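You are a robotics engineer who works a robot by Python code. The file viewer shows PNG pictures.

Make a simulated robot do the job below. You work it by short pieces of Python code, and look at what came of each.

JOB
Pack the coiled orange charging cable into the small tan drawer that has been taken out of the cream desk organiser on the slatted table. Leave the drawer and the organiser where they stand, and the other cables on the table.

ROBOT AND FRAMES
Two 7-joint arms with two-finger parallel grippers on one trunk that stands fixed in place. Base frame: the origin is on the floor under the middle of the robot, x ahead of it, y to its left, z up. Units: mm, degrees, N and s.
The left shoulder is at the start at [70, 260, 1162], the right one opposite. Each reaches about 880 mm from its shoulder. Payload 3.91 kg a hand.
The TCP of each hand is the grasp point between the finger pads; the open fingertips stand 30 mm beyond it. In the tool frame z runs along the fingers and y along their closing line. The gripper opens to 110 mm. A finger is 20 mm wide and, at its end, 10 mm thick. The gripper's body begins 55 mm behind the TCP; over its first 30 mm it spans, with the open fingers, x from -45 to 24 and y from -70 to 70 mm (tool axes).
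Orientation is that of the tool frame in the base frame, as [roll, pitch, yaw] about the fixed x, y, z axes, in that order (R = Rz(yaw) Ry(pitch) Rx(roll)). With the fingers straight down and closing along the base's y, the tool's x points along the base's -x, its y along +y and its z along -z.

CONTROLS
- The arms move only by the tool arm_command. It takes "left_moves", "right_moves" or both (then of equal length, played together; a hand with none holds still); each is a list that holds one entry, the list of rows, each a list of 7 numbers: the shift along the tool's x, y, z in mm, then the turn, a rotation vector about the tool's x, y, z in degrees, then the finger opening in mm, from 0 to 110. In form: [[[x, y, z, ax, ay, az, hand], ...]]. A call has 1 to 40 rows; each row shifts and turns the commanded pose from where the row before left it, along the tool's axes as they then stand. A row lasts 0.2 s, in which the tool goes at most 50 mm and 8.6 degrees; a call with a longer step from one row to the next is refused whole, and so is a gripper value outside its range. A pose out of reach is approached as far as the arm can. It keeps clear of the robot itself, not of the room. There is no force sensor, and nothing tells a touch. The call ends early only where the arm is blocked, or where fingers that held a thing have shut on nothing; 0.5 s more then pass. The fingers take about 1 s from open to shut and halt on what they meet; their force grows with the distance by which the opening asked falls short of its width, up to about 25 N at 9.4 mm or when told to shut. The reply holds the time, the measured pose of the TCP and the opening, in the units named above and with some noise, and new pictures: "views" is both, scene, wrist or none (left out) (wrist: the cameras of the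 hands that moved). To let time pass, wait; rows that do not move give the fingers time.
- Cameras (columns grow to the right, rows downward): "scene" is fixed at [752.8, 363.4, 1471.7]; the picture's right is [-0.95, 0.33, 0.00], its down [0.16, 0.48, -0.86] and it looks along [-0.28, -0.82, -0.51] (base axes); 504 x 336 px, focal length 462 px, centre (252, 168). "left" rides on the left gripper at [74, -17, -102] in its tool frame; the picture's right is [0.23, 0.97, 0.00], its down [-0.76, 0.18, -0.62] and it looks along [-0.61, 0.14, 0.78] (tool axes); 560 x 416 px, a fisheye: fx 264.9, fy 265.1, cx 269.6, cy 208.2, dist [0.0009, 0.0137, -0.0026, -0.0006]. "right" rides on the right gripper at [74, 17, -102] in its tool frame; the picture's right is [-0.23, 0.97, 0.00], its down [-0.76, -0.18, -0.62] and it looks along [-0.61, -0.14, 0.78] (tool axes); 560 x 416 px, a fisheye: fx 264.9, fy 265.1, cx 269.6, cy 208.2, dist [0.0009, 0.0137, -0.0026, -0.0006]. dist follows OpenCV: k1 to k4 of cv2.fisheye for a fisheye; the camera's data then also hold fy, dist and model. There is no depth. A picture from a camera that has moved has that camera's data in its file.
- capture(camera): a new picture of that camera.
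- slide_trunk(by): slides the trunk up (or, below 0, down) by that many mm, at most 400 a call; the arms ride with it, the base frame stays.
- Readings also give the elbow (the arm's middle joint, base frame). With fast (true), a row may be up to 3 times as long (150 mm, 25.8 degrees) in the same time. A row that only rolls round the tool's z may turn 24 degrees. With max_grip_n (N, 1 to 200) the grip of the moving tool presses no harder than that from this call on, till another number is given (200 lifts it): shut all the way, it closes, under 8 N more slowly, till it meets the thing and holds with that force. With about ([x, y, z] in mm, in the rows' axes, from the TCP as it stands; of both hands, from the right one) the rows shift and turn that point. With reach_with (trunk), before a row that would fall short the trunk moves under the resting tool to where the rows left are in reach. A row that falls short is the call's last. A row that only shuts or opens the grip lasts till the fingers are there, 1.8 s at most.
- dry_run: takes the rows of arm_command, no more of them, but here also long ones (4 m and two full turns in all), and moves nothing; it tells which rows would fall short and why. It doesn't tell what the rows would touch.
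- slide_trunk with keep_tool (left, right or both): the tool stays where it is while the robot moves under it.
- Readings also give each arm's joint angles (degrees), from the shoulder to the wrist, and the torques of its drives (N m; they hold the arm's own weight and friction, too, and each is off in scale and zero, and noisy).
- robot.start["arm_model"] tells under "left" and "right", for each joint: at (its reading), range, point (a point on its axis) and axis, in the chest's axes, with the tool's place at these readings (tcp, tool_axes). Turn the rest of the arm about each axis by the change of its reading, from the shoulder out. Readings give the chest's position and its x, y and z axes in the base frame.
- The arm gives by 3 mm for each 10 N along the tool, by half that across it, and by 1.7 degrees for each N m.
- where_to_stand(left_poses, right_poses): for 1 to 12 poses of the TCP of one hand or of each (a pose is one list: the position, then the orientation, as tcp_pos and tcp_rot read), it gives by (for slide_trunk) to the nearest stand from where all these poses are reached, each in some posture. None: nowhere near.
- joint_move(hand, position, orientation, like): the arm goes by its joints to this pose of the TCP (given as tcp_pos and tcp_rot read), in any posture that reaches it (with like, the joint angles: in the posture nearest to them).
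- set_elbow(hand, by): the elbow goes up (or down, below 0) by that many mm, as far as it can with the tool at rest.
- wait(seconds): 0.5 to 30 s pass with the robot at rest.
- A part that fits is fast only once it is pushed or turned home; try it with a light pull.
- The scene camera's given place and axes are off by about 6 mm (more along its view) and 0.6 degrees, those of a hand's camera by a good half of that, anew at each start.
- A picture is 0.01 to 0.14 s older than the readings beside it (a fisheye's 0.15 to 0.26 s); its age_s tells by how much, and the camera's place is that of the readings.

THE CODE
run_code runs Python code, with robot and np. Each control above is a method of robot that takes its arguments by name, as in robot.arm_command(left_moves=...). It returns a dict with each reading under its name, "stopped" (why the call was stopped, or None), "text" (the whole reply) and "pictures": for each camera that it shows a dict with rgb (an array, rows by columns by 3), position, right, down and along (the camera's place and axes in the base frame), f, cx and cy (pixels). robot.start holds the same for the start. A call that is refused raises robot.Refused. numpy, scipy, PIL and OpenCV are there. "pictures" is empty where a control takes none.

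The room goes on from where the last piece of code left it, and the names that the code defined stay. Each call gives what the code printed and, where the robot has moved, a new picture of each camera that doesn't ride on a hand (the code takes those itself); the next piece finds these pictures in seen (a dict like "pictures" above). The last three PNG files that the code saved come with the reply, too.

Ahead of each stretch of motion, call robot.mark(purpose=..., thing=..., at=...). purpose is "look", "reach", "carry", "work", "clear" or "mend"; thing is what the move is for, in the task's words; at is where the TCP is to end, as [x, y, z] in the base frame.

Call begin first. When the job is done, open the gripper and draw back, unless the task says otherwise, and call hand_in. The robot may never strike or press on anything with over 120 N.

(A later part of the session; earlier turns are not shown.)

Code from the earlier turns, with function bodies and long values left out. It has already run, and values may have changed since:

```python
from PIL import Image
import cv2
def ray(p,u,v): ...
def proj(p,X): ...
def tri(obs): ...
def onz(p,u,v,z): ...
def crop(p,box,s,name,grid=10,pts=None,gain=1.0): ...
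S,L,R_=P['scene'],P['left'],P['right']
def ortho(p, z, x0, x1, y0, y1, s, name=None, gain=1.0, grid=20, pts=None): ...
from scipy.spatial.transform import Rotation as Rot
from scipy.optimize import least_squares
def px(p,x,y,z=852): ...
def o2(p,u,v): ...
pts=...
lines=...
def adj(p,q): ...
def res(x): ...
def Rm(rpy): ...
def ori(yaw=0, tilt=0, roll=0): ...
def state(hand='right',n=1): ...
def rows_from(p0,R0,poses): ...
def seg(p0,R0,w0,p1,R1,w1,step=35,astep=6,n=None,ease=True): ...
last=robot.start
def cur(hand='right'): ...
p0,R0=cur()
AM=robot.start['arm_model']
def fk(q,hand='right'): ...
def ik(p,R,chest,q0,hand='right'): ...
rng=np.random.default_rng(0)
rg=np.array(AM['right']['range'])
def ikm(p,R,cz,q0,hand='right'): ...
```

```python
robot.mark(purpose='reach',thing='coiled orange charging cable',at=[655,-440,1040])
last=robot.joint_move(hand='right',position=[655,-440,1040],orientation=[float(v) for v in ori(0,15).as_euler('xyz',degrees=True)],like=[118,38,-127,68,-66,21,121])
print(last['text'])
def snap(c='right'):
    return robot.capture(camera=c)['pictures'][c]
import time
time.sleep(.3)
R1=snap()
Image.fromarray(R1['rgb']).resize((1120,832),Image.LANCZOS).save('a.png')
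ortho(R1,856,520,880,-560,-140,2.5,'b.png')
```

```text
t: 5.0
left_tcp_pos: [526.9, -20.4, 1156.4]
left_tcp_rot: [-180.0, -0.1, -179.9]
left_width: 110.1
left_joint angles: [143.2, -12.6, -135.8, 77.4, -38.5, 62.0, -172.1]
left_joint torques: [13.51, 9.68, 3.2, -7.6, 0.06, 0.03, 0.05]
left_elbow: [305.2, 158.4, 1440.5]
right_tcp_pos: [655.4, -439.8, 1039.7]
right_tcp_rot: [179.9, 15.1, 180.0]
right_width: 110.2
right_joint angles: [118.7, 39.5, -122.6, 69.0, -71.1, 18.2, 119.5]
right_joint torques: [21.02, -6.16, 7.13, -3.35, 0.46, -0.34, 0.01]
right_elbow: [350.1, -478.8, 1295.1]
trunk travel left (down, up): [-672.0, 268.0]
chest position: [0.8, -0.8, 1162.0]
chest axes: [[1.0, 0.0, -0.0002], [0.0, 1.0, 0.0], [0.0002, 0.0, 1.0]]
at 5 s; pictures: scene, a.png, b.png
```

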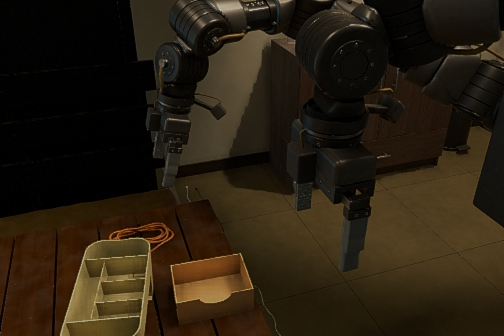

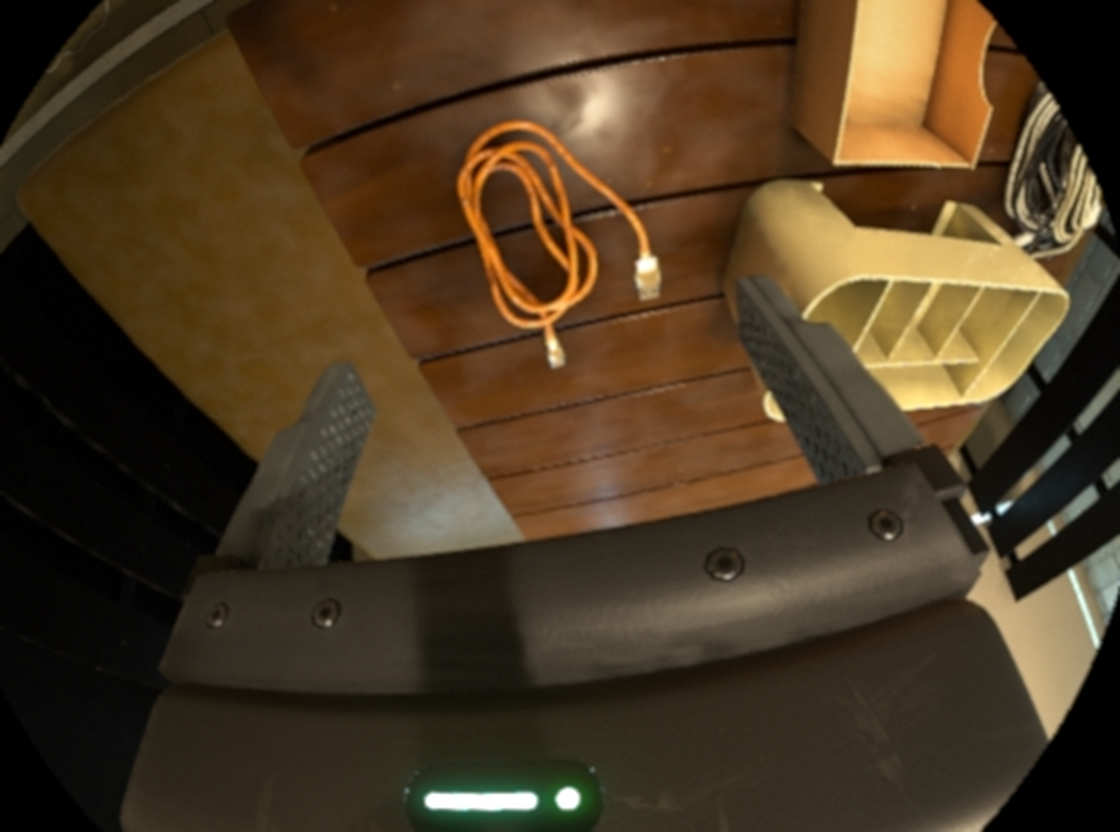

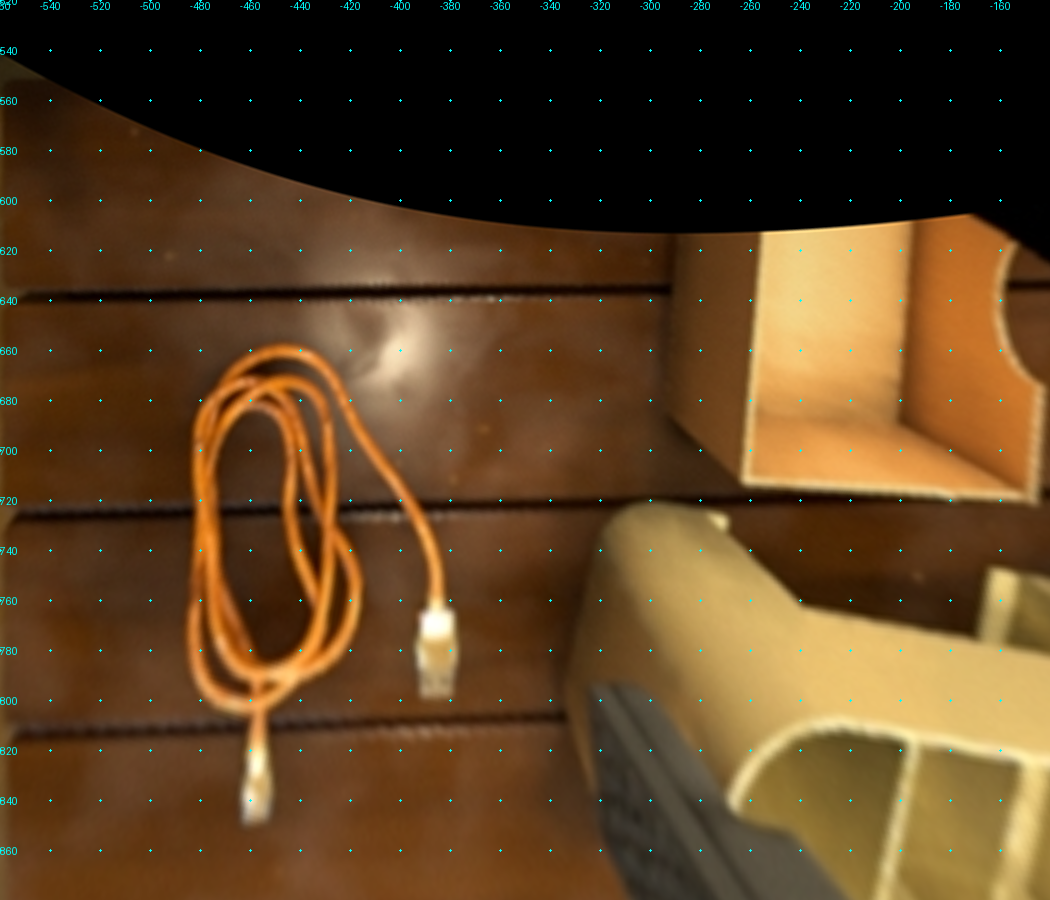

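```python
cmd={'p':np.array([655.,-440,1040]),'R':ori(0,15),'w':110.}
def go(poses,dry=False,**kw):
    global last
    rows=rows_from(cmd['p'],cmd['R'],poses)
    if dry:
        print(len(rows),robot.dry_run(right_moves=[rows])['text']);return
    last=robot.arm_command(right_moves=[rows],**kw)
    cmd.update(p=np.array(poses[-1][0],float),R=poses[-1][1],w=poses[-1][2])
    print('t',last['t'],'stopped',last['stopped'],'cmd',cmd['p'].round(1),cmd['R'].as_euler('xyz',degrees=True).round(1),'meas',last['right_tcp_pos'],last['right_tcp_rot'],last['right_width'],last['right_joint angles'],last['right_joint torques'],last['chest position'])
def to(p,R=None,w=None,**kw):
    return seg(cmd['p'],cmd['R'],cmd['w'],p,cmd['R'] if R is None else R,cmd['w'] if w is None else w,**kw)
robot.mark(purpose='reach',thing='coiled orange charging cable',at=[717,-438,888])
ps=to([708,-438,935],ori(0,12))
go(ps+seg([708,-438,935],ori(0,12),110,[718,-438,886],ori(0,12),110),dry=True)
```

```text
7 every row is in reach
at 5 s; pictures: scene
```

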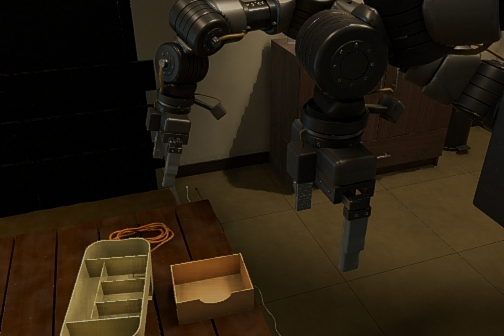

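```python
go(ps);time.sleep(.3)
R2=snap();S2=snap('scene');L2=snap('left')
Image.fromarray(R2['rgb']).resize((1120,832),Image.LANCZOS).save('a.png')
ortho(R2,856,520,880,-560,-140,2.5,'b.png')
print({k:v for k,v in R1.items() if k!='rgb'},{k:v for k,v in R2.items() if k!='rgb'})
```

```text
t 6.4 stopped None cmd [ 708. -438.  935.] [180.  12. 180.] meas [707.2, -440.4, 934.4] [179.8, 12.1, -180.0] 110.2 [102.8, 29.0, -125.7, 45.1, -63.7, 24.6, 111.8] [25.2, -2.18, 5.4, -4.0, 0.59, -0.27, 0.01] [0.7, -1.1, 1162.1]
{'position': array([ 557.9, -422. , 1118.7]), 'right': array([0.2198, 0.9737, 0.0584]), 'down': array([ 0.5728, -0.1774,  0.8002]), 'along': array([ 0.7897, -0.1425, -0.5968]), 'f': 264.9, 'cx': 269.6, 'cy': 208.2, 'fy': 265.1, 'dist': array([ 0.0009,  0.0137, -0.0026, -0.0006]), 'model': 'fisheye', 'age_s': 0.236} {'position': array([ 615.1, -423.8, 1019.2]), 'right': array([0.2221, 0.9739, 0.0482]), 'down': array([ 0.6146, -0.1782,  0.7685]), 'along': array([ 0.757 , -0.1411, -0.638 ]), 'f': 264.9, 'cx': 269.6, 'cy': 208.2, 'fy': 265.1, 'dist': array([ 0.0009,  0.0137, -0.0026, -0.0006]), 'model': 'fisheye', 'age_s': 0.243}
at 6 s; pictures: scene, a.png, b.png
```

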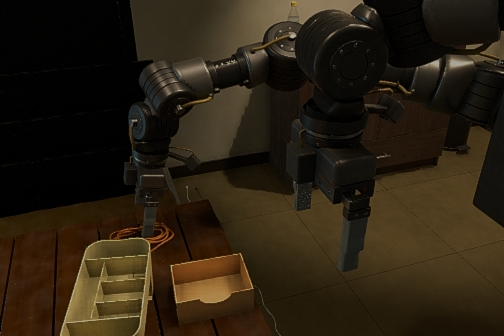

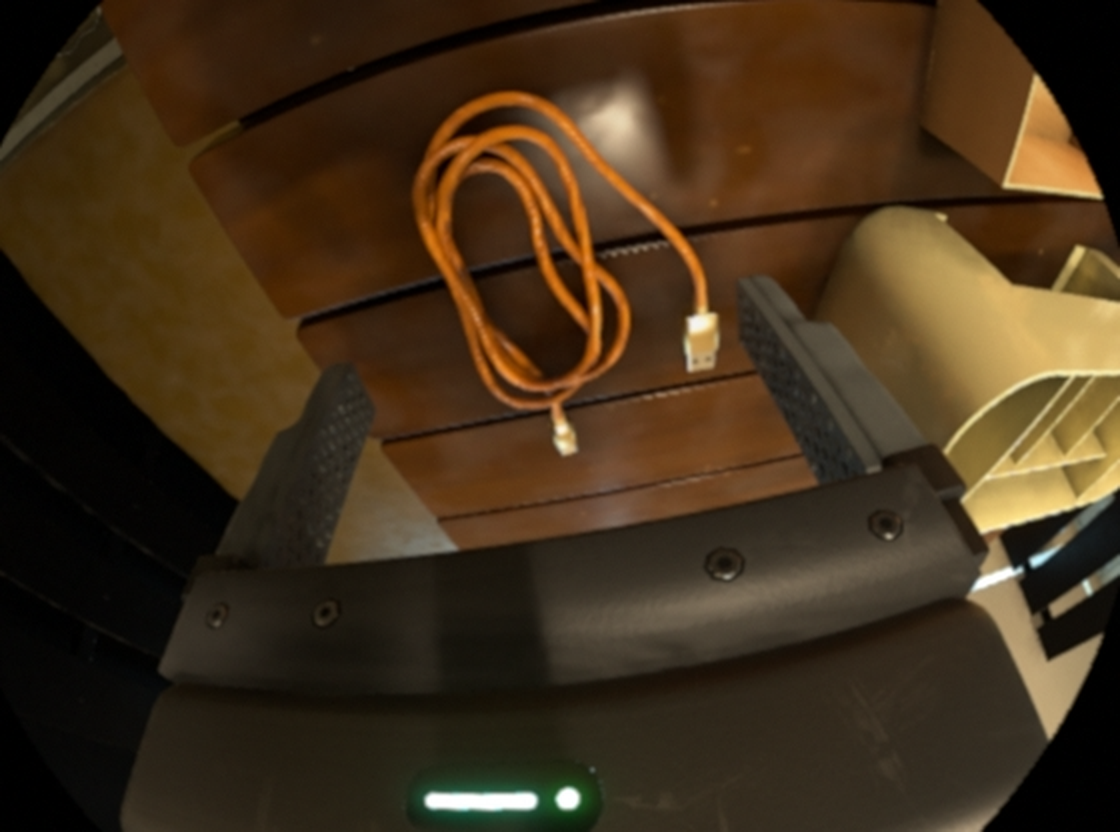

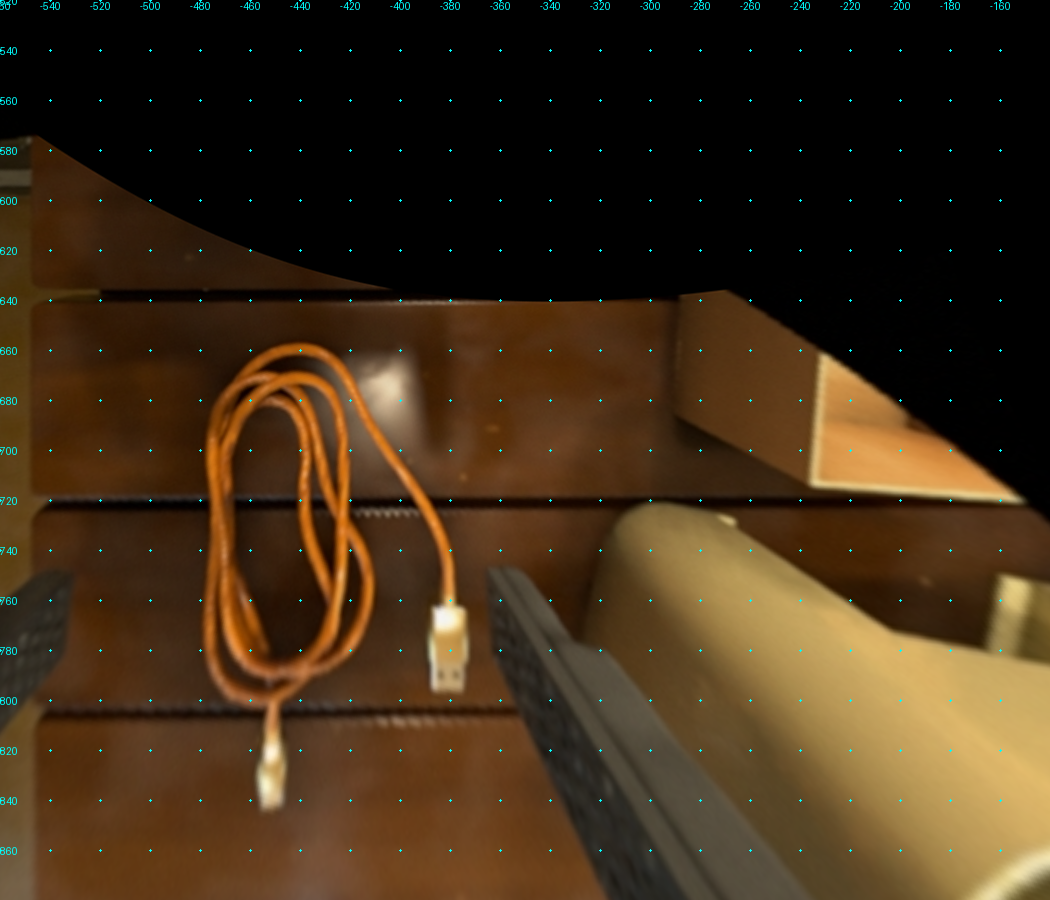

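```python
R2b=snap()
print(np.abs(R2b['rgb'].astype(float)-R2['rgb']).mean(),R2b['position'])
g=lambda p:cv2.cvtColor(p['rgb'],cv2.COLOR_RGB2GRAY)[20:230,190:365].astype(np.float32)
print(cv2.phaseCorrelate(g(R2),g(R2b)))
def avgsnap(c='right',n=5):
    ps_=[snap(c) for _ in range(n)];p=dict(ps_[-1])
    p['rgb']=np.mean([q['rgb'] for q in ps_],0).round().astype(np.uint8)
    for k in('position','right','down','along'):p[k]=np.mean([q[k] for q in ps_],0)
    return p
R2=avgsnap();L2=avgsnap('left');S2=avgsnap('scene')
crop(R2,(330,0,560,200),5,'a.png',gain=1.2)
crop(L2,(0,40,180,230),6,'b.png',gain=1.3)
crop(S2,(90,150,280,336),6,'c.png',gain=1.8)
```

```text
3.807607886904762 [ 615.1 -423.8 1019.2]
((0.002694203819501695, 0.01362351211520263), 0.991089470003858)
at 6 s; pictures: a.png, b.png, c.png
```

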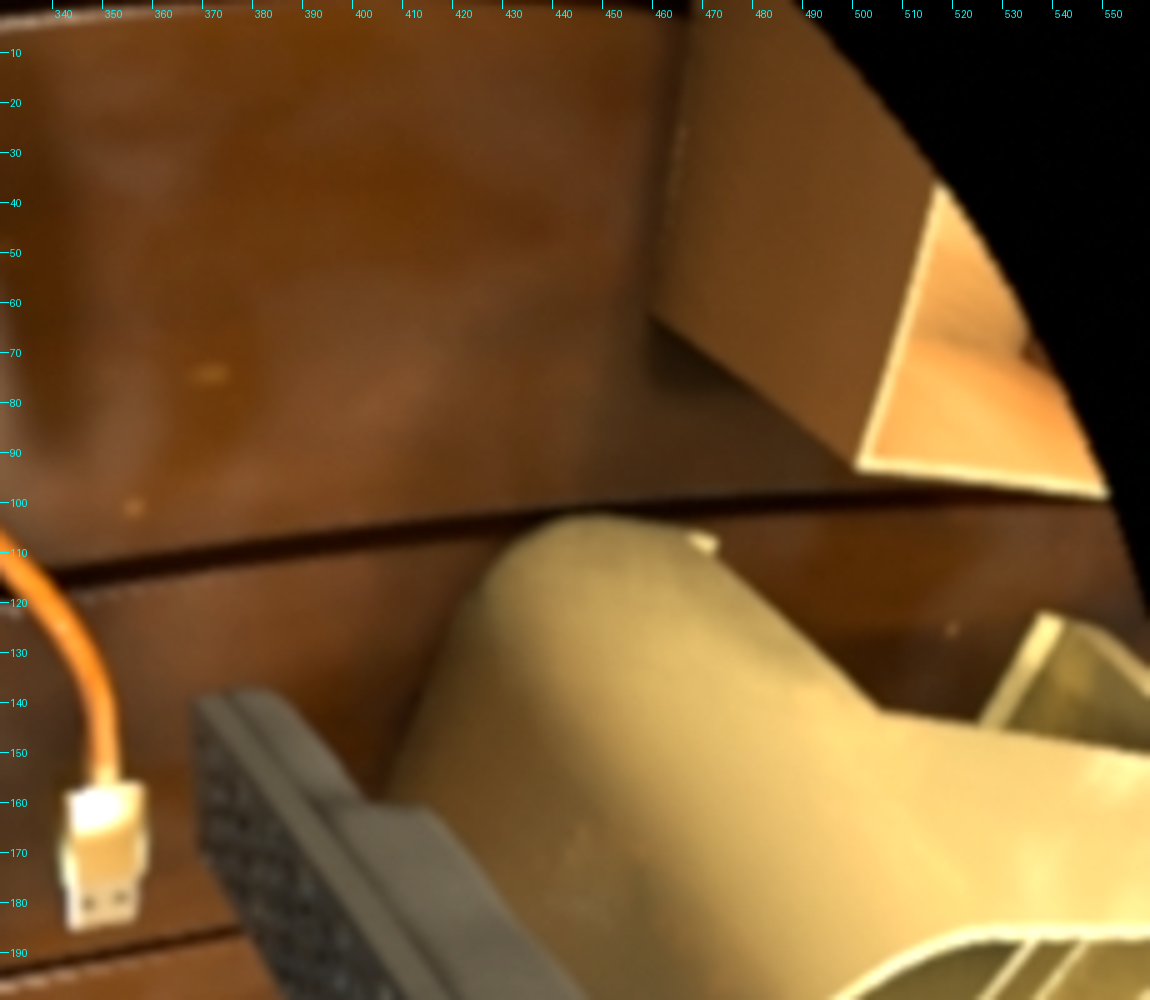

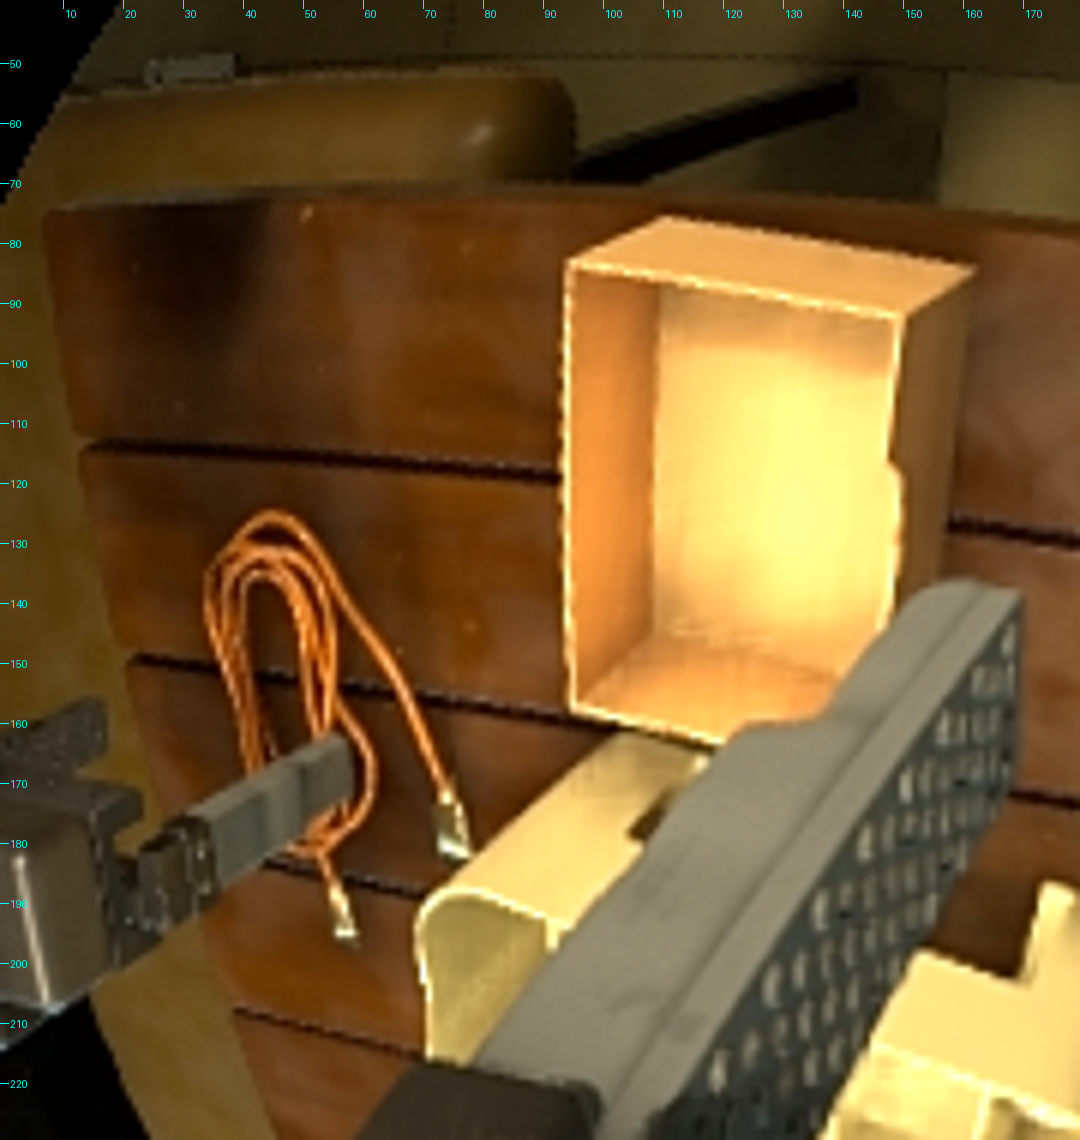

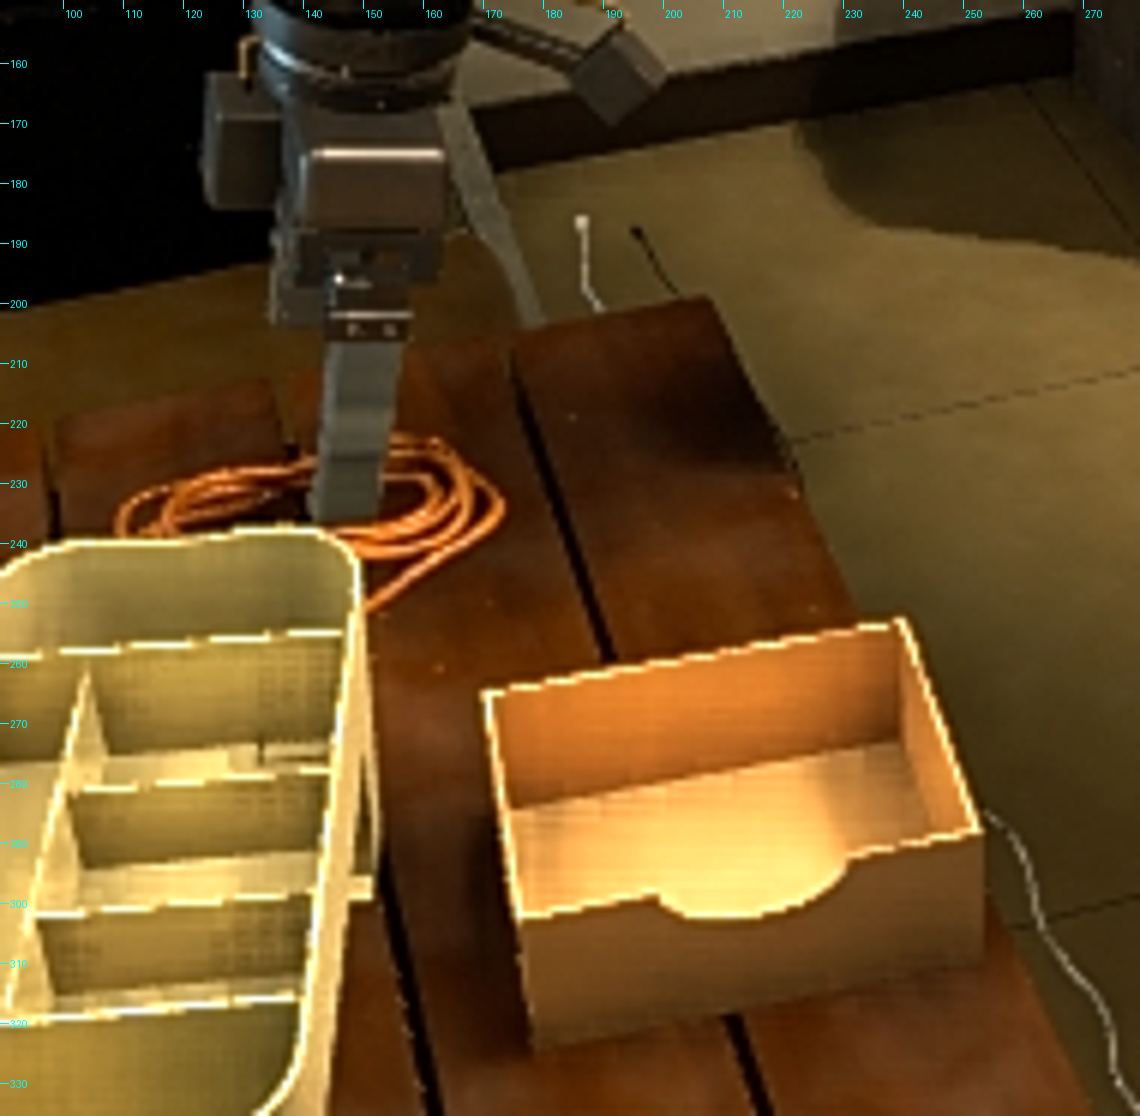

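```python
def o3(p,u,v): return px(p,520+v/2.5,-560+u/2.5,856)
pts2={k:(list(v[0]),v[1]) for k,v in pts.items() if v[1]!='c'}
pts2['spot'][0].extend([(3,*o3(R1,169,255.5)),(4,*o3(R2,189,256.5))])
pts2['spot2'][0].extend([(3,*o3(R1,484,429)),(4,371.7,74.3)])
pts2['spot4']=([(0,166.5,249.7),(1,66.2,133),(3,*o3(R1,454,479)),(4,356.3,101)],'t')
pts2['spot5']=([(3,*o3(R1,918,576)),(4,520,125.3)],'t')
pts2['rfr'][0].extend([(3,*o3(R1,745,483)),(4,502,92.5)])
pts2['rfl'][0].extend([(3,*o3(R1,1033,499))])
pts2['bfr']=([(3,*o3(R1,668,415)),(4,459.5,62)],'t')
lines2=[lines[0]+[(3,*o3(R1,100,296)),(3,*o3(R1,600,290))],lines[1]+[(3,*o3(R1,100,514)),(3,*o3(R1,600,503)),(4,*o3(R2,100,504)),(4,*o3(R2,600,502))],lines[2]+[(3,*o3(R1,100,731)),(3,*o3(R1,550,717)),(4,*o3(R2,100,711)),(4,*o3(R2,500,713))]]
names=list(pts2);CC=[S,L,R_,R1,R2]
def adjc(p,q):
    B=np.stack([p['right'],p['down'],p['along']],1);return adj(p,np.r_[B@q[:3],B@q[3:]])
def cams(x):
    return [adj(S,x[:6]),adjc(L,x[6:12])]+[adj(adjc(p,x[12:18]),x[18+6*i:24+6*i]) for i,p in enumerate([R_,R1,R2])]
N=36
X0=np.concatenate([np.zeros(N),[856,905]]+[onz(CC[pts2[n][0][0][0]],*pts2[n][0][0][1:],905 if pts2[n][1]=='rim' else 856)[:2] for n in names]+[[638,725,812]])
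pc,Rc=cur()
def res(x):
    C=cams(x);r=[]
    for i,(a,b) in enumerate([(5,.45),(2.5,.3),(2.5,.3),(.6,.12),(3,.6),(.6,.12)]):
        r+=list(x[6*i:6*i+3]/a)+list(x[6*i+3:6*i+6]/b)
    for j,n in enumerate(names):
        z={'rim':x[N+1],'t':x[N]}[pts2[n][1]]
        for c,u,v in pts2[n][0]:
            r+=list((proj(C[c],[*x[N+2+2*j:N+4+2*j],z])[0]-[u,v])/.5)
    for j,l in enumerate(lines2):
        for c,u,v in l:
            o,d=ray(C[c],u,v);r.append(((o+d*(x[N]-o[2])/d[2])[0]-x[-3+j])/1.0)
    tip=pc+Rc.apply([0,63,30])
    r+=list((proj(C[0],tip)[0]-[146.9,236])/.8)+list((proj(adjc(L2,x[6:12]),tip)[0]-[58.2,165.9])/.8)
    return np.array(r)
sol=least_squares(res,X0);x=sol.x
print(sol.cost,x[:N].reshape(-1,6).round(2),x[N:N+2],np.sqrt(np.diag(np.linalg.inv(sol.jac.T@sol.jac)))[N:N+4],sol.fun[-4:])
for j,n in enumerate(names):print(n,x[N+2+2*j:N+4+2*j].round(1))
XB=x.copy()
tp=[pc+Rc.apply([a,b,30]) for a in(-10,10) for b in(-65,-55,55,65)]
crop(R2,(130,110,430,250),4,'a.png',gain=1.5,pts=proj(adjc(R2,x[12:18]),tp))
```

```text
1050.4487704440103 [[-1.99  9.08 -2.25 -0.79  0.13  0.19]
 [ 1.54  0.27 -1.77  0.15  0.62  0.31]
 [-3.64 -3.63 -1.72 -0.26  0.04  0.3 ]
 [ 0.52  0.16 -0.2   0.1  -0.01 -0.1 ]
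 [-0.65  1.56 -5.74  0.72 -0.3  -0.21]
 [-0.76 -0.38  0.21 -0.12 -0.02  0.06]] [853.46978324 898.94233585] [1.74450257 1.63671864 1.14761201 1.62405268] [ 1.1149231   0.44872166 -0.14973663 -0.60265184]
rnr [ 555.7 -278.2]
rnl [ 563.  -182.6]
rfr [ 683.6 -288.4]
rfl [ 691.1 -193.1]
bnl [ 561.9 -180.2]
bnr [ 553.6 -277.9]
spot [ 618.7 -487.5]
spot2 [ 688.8 -364.5]
spot3 [ 556.2 -410.4]
notch [ 601.3 -183.9]
spot4 [ 701.7 -379. ]
spot5 [ 750.1 -190.4]
bfr [ 682.7 -291.9]
at 6 s; pictures: a.png
```

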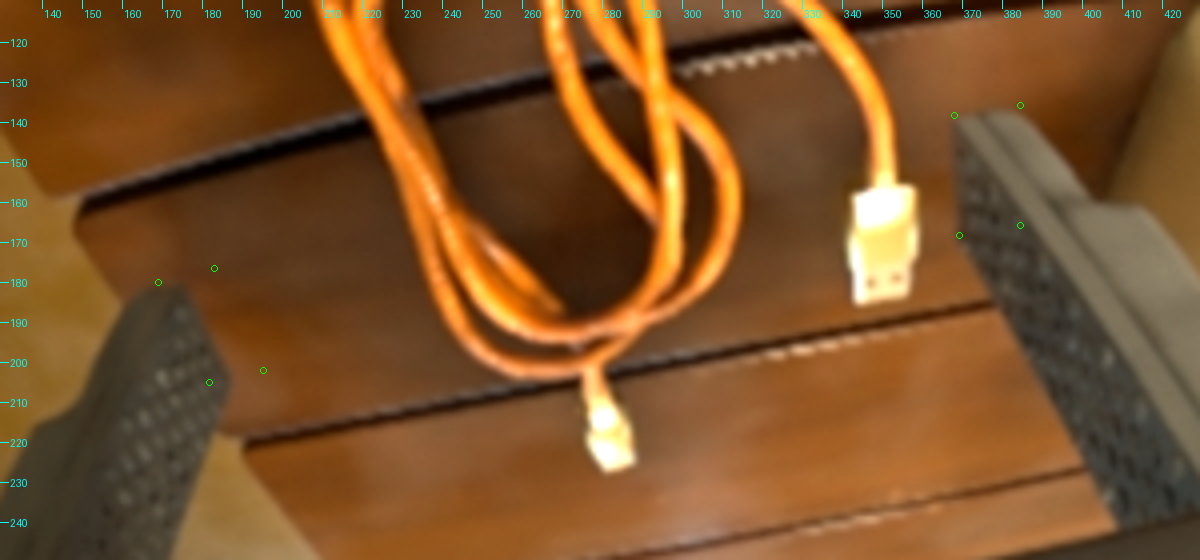

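```python
pts2['spot4']=([(0,153,252),(1,73.5,151.3),(3,*o3(R1,454,479)),(4,356.3,101)],'t')
def res2(x):
    r=list(res(x));C=adjc(R2,x[12:18])
    for t_,uv in [([10,55,30],(368,139.5)),([10,-55,30],(176,181)),([-10,55,30],(369,170)),([-10,-55,30],(187.5,206))]:
        r+=list((proj(C,pc+Rc.apply(t_))[0]-uv)/1.2)
    return np.array(r)
sol=least_squares(res2,X0,loss='soft_l1');x=sol.x
print(sol.cost,x[:N].reshape(-1,6).round(2),x[N:N+2],np.sqrt(np.diag(np.linalg.inv(sol.jac.T@sol.jac)))[N:N+4],sol.fun[-12:].round(1),np.abs(sol.fun).max())
for j,n in enumerate(names):print(n,x[N+2+2*j:N+4+2*j].round(1))
print(x[-3:]);XB=x.copy()
```

```text
41.298374467620754 [[-2.05  5.62 -0.07 -0.46 -0.07  0.03]
 [-0.05 -1.25  1.37  0.23  0.51  0.56]
 [-0.52 -5.62  3.19 -0.23 -0.15  0.26]
 [ 0.16 -0.02 -0.01  0.01 -0.04 -0.04]
 [-0.46  0.68 -6.03  1.01 -0.29 -0.18]
 [-0.12 -0.16  0.68 -0.08 -0.02  0.01]] [847.52806252 896.98152019] [1.51721934 1.35649246 1.11172593 1.36283127] [ 0.9 -0.6 -0.5  1.6 -0.6 -0.   0.3 -1.5 -0.4  0.6  1.7 -0.6] 13.596148273329277
rnr [ 555.3 -278.5]
rnl [ 562.6 -183.6]
rfr [ 685.4 -288.8]
rfl [ 692.6 -193.7]
bnl [ 562.2 -182.1]
bnr [ 554.1 -279.2]
spot [ 621.8 -485.8]
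spot2 [ 692.3 -362.3]
spot3 [ 555.3 -413.6]
notch [ 600.9 -184.9]
spot4 [ 711.8 -374.7]
spot5 [ 755.3 -186.6]
bfr [ 687.2 -288.5]
[636.99863903 723.37807751 809.11909158]
at 6 s; pictures: none, as the robot has not moved
```

```python
for f in (res,res2):
    sol=least_squares(f,X0,loss='cauchy',f_scale=2);x=sol.x
    print(sol.cost,x[:N].reshape(-1,6).round(2),x[N:N+2])
    C=cams(x)
    for j,n in enumerate(names):
        z={'rim':x[N+1],'t':x[N]}[pts2[n][1]]
        print(n,x[N+2+2*j:N+4+2*j].round(1),[(c,*(proj(C[c],[*x[N+2+2*j:N+4+2*j],z])[0]-[u,v]).round(1).tolist()) for c,u,v in pts2[n][0]])
    print(sol.fun[-40:].round(1))
```

```text
31.785451793220297 [[-2.42  6.66  0.64 -0.59 -0.06  0.06]
 [ 0.99  0.03  0.87  0.18  0.37  0.51]
 [ 0.38 -1.66  0.01 -0.11 -0.19  0.17]
 [ 0.1   0.02 -0.05  0.03 -0.01 -0.06]
 [-0.03  0.86 -6.19  1.04 -0.23 -0.18]
 [-0.15 -0.01  0.08 -0.07  0.01  0.02]] [850.85794279 900.59511945]
rnr [ 555.6 -277.3] [(0, 0.0, -0.1), (1, -0.4, -0.2), (2, 0.8, 0.3)]
rnl [ 562.9 -182.5] [(0, -0.0, 0.1), (1, 0.1, 0.3), (2, -0.4, -0.6)]
rfr [ 685.5 -287.4] [(0, -0.2, -0.7), (1, 0.3, 0.0), (3, -0.0, -0.1), (4, 0.0, -0.0)]
rfl [ 692.6 -192.2] [(0, 0.1, 0.2), (3, -0.2, -0.0)]
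bnl [ 562.4 -181.3] [(0, 0.0, 0.1), (1, -0.1, -0.1), (2, 0.1, 0.2)]
bnr [ 554.4 -278.3] [(1, 0.2, -0.1), (2, -0.1, 0.1)]
spot [ 621.6 -485.6] [(0, -0.2, -0.1), (1, -0.3, -0.2), (3, 0.3, 0.1), (4, -0.1, -0.1)]
spot2 [ 692.4 -361.3] [(0, -0.3, -0.4), (1, -0.1, 0.0), (3, -0.0, 0.1), (4, 0.1, -0.1)]
spot3 [ 555.7 -412.7] [(0, -0.2, -0.1), (1, 0.1, -0.2)]
notch [ 601.  -183.9] [(0, 0.4, 0.4), (1, -0.3, 0.2), (2, -0.1, 0.0)]
spot4 [ 712.  -373.7] [(0, -1.2, 6.9), (1, 1.4, 0.8), (3, -0.2, -0.1), (4, -0.1, -0.5)]
spot5 [ 755.4 -185. ] [(3, 0.1, 0.2), (4, -0.1, -0.2)]
bfr [ 687.2 -287.1] [(3, 0.0, -0.6), (4, -0.0, 0.3)]
[-0.2 -0.9  0.3  0.4 -0.3 -0.4  0.  -1.2 -0.1  0.6  0.  -0.1  0.4 -0.2
 -0.1 -0.3  0.   0.3  0.3  0.5 -0.2  0.4  1.7 -0.5 -0.  -0.6 -0.4 -0.5
  0.3  0.4  0.2 -0.1  0.4 -0.7 -1.   0.2  1.   0.7  0.2  0.4]
38.600498686690266 [[-2.82  5.75  0.01 -0.48 -0.17  0.01]
 [-0.1  -1.28  1.41  0.23  0.52  0.56]
 [-0.44 -5.61  3.25 -0.22 -0.17  0.25]
 [ 0.16 -0.02 -0.01  0.01 -0.04 -0.05]
 [-0.4   0.81 -6.01  0.99 -0.27 -0.19]
 [-0.11 -0.16  0.6  -0.09 -0.02  0.01]] [847.21857455 896.8526068 ]
rnr [ 555.3 -278.6] [(0, -0.0, -0.1), (1, -0.3, -0.2), (2, 0.7, 0.3)]
rnl [ 562.6 -183.6] [(0, -0.0, 0.2), (1, 0.1, 0.3), (2, -0.5, -0.6)]
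rfr [ 685.5 -288.8] [(0, -0.2, -0.6), (1, 0.2, -0.2), (3, -0.1, -0.0), (4, 0.1, 0.1)]
rfl [ 692.6 -193.8] [(0, 0.1, 0.2), (3, -0.2, 0.0)]
bnl [ 562.2 -182.2] [(0, 0.1, 0.1), (1, -0.2, -0.1), (2, 0.1, 0.1)]
bnr [ 554.2 -279.3] [(1, 0.2, -0.0), (2, -0.2, 0.0)]
spot [ 621.8 -485.9] [(0, -0.2, 0.1), (1, -0.0, -0.0), (3, 0.3, 0.1), (4, -0.2, -0.1)]
spot2 [ 692.5 -362.3] [(0, -0.2, -0.3), (1, -0.1, -0.0), (3, -0.0, 0.1), (4, 0.1, -0.1)]
spot3 [ 555.4 -413.8] [(0, -0.2, -0.2), (1, 0.2, -0.2)]
notch [ 600.9 -185. ] [(0, 0.4, 0.5), (1, -0.4, 0.2), (2, -0.1, 0.0)]
spot4 [ 712.  -374.6] [(0, -1.1, 7.0), (1, 1.4, 0.7), (3, -0.2, -0.1), (4, -0.1, -0.4)]
spot5 [ 755.5 -186.5] [(3, 0.2, 0.2), (4, -0.1, -0.2)]
bfr [ 687.3 -288.4] [(3, 0.0, -0.6), (4, -0.0, 0.3)]
[-0.1  0.6 -0.1 -0.   0.4 -0.2 -0.4 -0.4  0.2  0.6  0.3  0.7 -0.2  0.6
  1.5 -0.6 -0.1 -0.6 -0.6 -0.5  0.5  0.6  0.1 -0.   0.3 -0.7 -1.3  0.1
  0.9 -0.5 -0.5  1.6 -0.6 -0.   0.2 -1.5 -0.4  0.6  1.6 -0.6]
at 6 s; pictures: none, as the robot has not moved
```

```python
XB=x.copy()
def fix(p,c='right'):
    return adj(p,XB[:6]) if c=='scene' else adjc(p,XB[6:12] if c=='left' else XB[12:18])
robot.mark(purpose='reach',thing='coiled orange charging cable',at=[720,-430,881])
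ps=to([720,-430,881],step=20)
r=robot.dry_run(right_moves=[rows_from(cmd['p'],cmd['R'],ps)]);print(r['text'])
if 'every row' in r['text']:
    go(ps);time.sleep(.4)
    R3=fix(avgsnap());L3=fix(avgsnap('left'),'left')
    Image.fromarray(R3['rgb']).resize((1120,832),Image.LANCZOS).save('a.png')
    crop(L3,(0,60,180,230),6,'b.png',gain=1.3)
```

```text
every row is in reach
t 7.6 stopped None cmd [ 720. -430.  881.] [180.  12. 180.] meas [719.3, -431.8, 882.8] [179.9, 12.1, -180.0] 110.2 [95.6, 24.9, -126.3, 36.7, -59.5, 26.2, 110.9] [24.91, -0.56, 4.68, -4.39, 0.58, -0.28, -0.06] [0.6, -0.9, 1162.1]
at 8 s; pictures: scene, a.png, b.png
```

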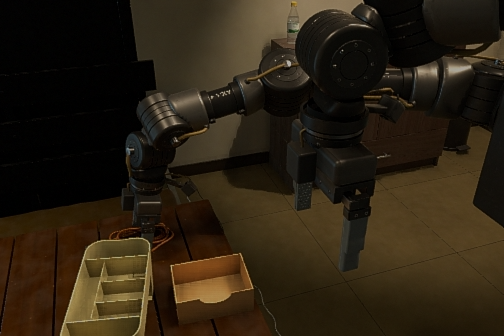

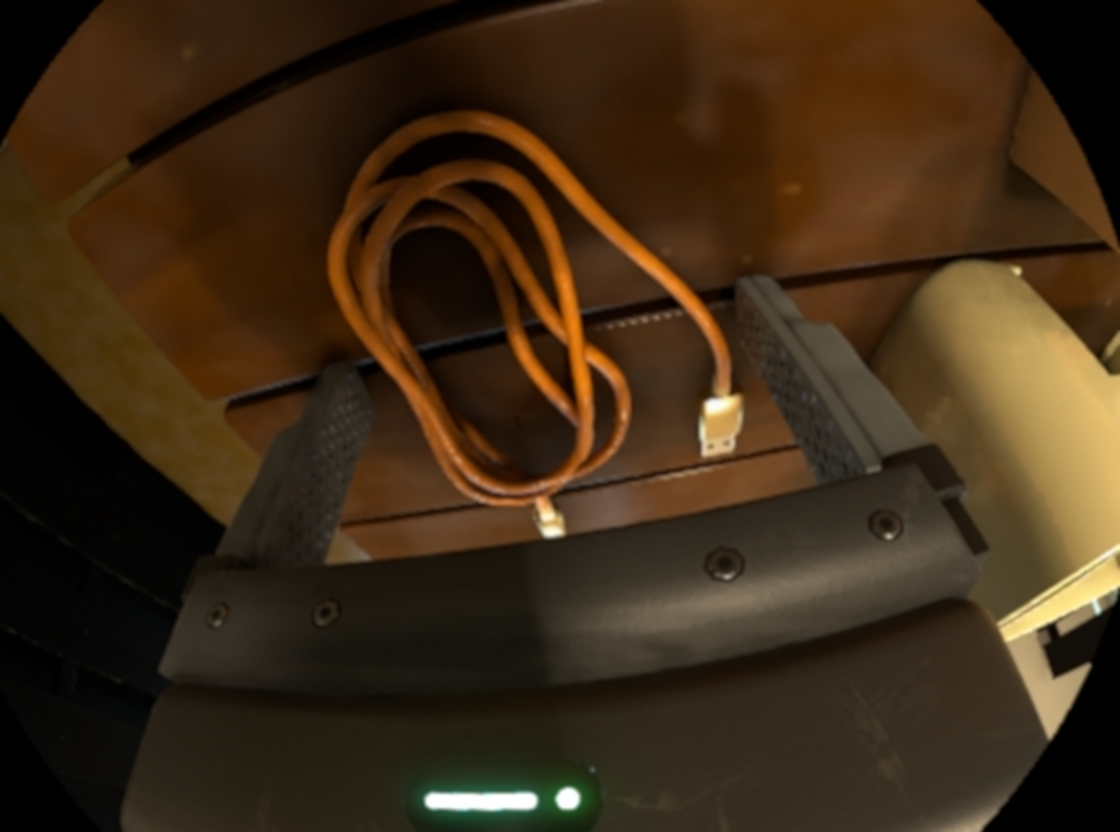

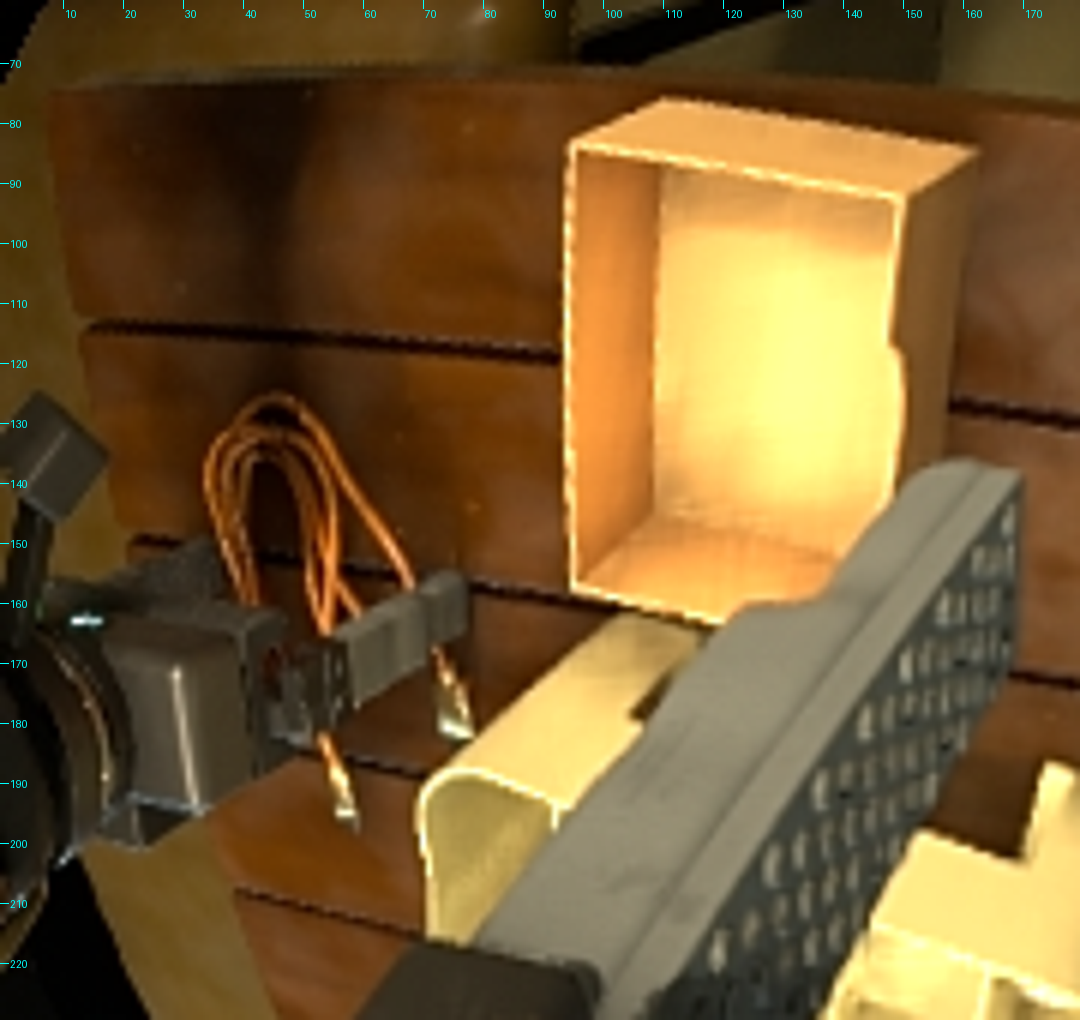

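```python
R2f=fix(R2)
print(tri([(R3,94,26),(R2f,*o3(R2,189,256.5))]),tri([(R3,395.7,94.7),(R2f,371.7,74.3)]),tri([(R3,373.2,129.3),(R2f,356.3,101)]),tri([(R3,505,80),(R2f,459.5,62)]))
for z in (846,848,850,852):
    a,b=onz(R3,94,26,z),onz(R3,395.7,94.7,z);print(z,a,b,np.linalg.norm(a-b),onz(R3,373.2,129.3,z))
print('usb',tri([(R3,358.7,227),(R2f,350.3,184.3)]),tri([(R3,358.7,227),(L3,76,182.5)]))
print('nearloop',tri([(R3,237,60),(L3,45.5,126)]))
print('cross',tri([(R3,288,171),(R2f,293,131)]))
pc3,Rc3=cur();print([ (pc3+Rc3.apply([a,55,30])).round(1) for a in (10,-10)])
crop(R3,(130,110,430,280),4,'a.png',gain=1.8)
```

```text
(array([ 621.4, -486.7,  842. ]), [0.8, 0.8]) (array([ 689.7, -363. ,  851.3]), [1.0, 1.0]) (array([ 712.9, -372.6,  845. ]), [1.2, 1.2]) (array([ 683.3, -293.6,  853.8]), [0.8, 0.8])
846 [ 620.9 -483.9  846. ] [ 692.  -359.8  846. ] 143.02454334833584 [ 711.6 -371.8  846. ]
848 [ 621.  -482.6  848. ] [ 690.9 -360.7  848. ] 140.5191090208019 [ 710.1 -372.6  848. ]
850 [ 621.1 -481.4  850. ] [ 689.7 -361.7  850. ] 137.96394456523777 [ 708.6 -373.3  850. ]
852 [ 621.2 -480.1  852. ] [ 688.5 -362.7  852. ] 135.32202333692769 [ 707.1 -374.1  852. ]
usb (array([ 795.1, -380.7,  850.9]), [1.1, 1.1]) (array([ 783.1, -381.3,  856.8]), [1.6, 1.6])
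nearloop (array([ 652.6, -428.2,  865.7]), [1.8, 1.8])
cross (array([ 728.9, -423. ,  847.2]), [1.0, 1.0])
[array([ 715.8, -376.7,  851.5]), array([ 735.3, -376.7,  855.7])]
at 8 s; pictures: a.png
```

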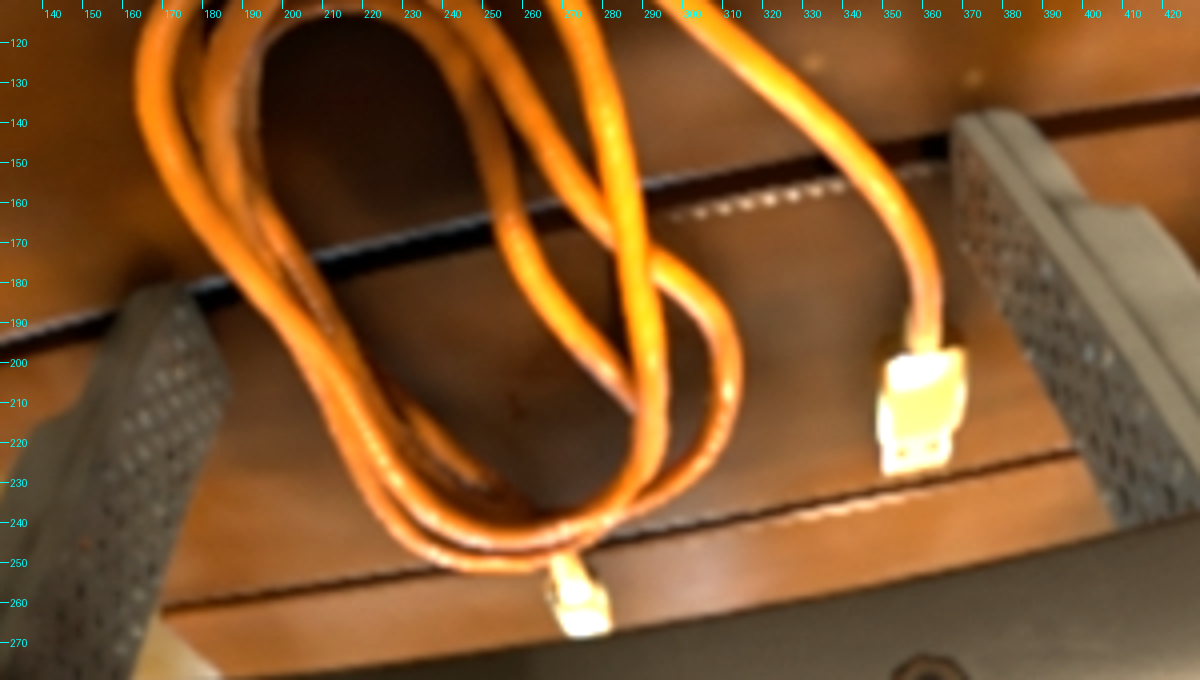

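```python
robot.mark(purpose='reach',thing='coiled orange charging cable',at=[720,-431,878])
go(to([720,-430,877.5],w=102,n=2),max_grip_n=15)
time.sleep(.4)
R4=fix(avgsnap())
crop(R4,(130,110,430,280),4,'a.png',gain=1.8)
```

```text
t 8.2 stopped None cmd [ 720.  -430.   877.5] [180.  12. 180.] meas [719.4, -431.6, 882.4] [179.9, 12.3, 179.9] 102.2 [95.4, 24.8, -126.2, 36.3, -59.2, 26.2, 110.9] [20.69, -1.89, 4.28, -2.73, 0.53, 0.15, -0.01] [-0.2, -0.0, 1161.3]
at 8 s; pictures: scene, a.png
```

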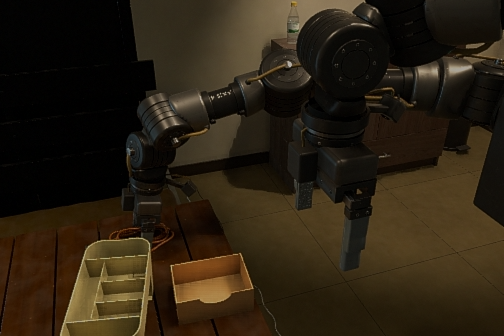

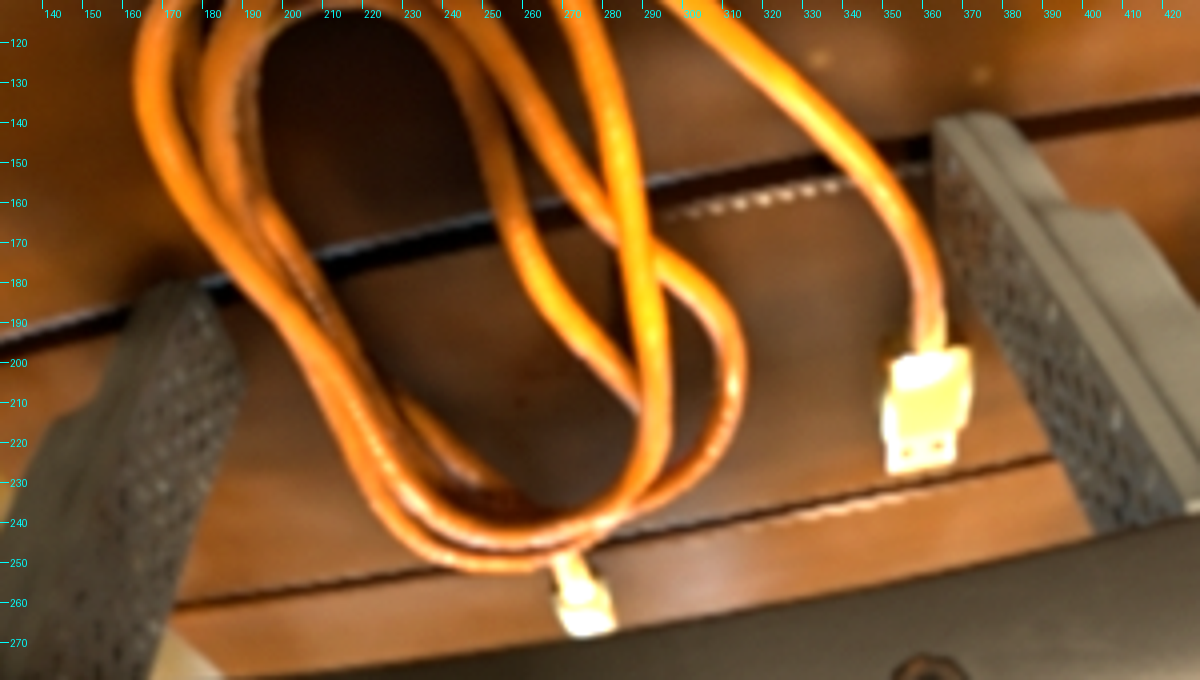

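```python
XB=least_squares(res,X0,loss='cauchy',f_scale=2).x
robot.mark(purpose='reach',thing='coiled orange charging cable',at=[720,-431,883])
Rg=cmd['R']
go([([720,-430,882.7],Rg,w) for w in (94,82,70,58,46,36,26,16,0)],max_grip_n=15)
time.sleep(.4)
def look(lb=(0,60,180,230),sb=(90,150,280,336)):
    global Rn,Ln,Sn
    Rn=fix(avgsnap(n=3));Ln=fix(avgsnap('left',3),'left');Sn=fix(avgsnap('scene',3),'scene')
    crop(Rn,(70,0,490,300),3,'a.png',gain=1.3,grid=20);crop(Ln,lb,6,'b.png',gain=1.1);crop(Sn,sb,6,'c.png',gain=1.5)
look()
```

```text
t 13.5 stopped None cmd [ 720.  -430.   882.7] [180.  12. 180.] meas [721.3, -429.9, 883.2] [-180.0, 12.0, -179.9] 11.4 [95.5, 24.3, -126.3, 35.5, -59.9, 26.8, 110.4] [25.18, -0.83, 3.92, -4.52, 0.54, -0.18, -0.09] [1.1, -0.7, 1161.4]
at 14 s; pictures: scene, a.png, b.png, c.png
```

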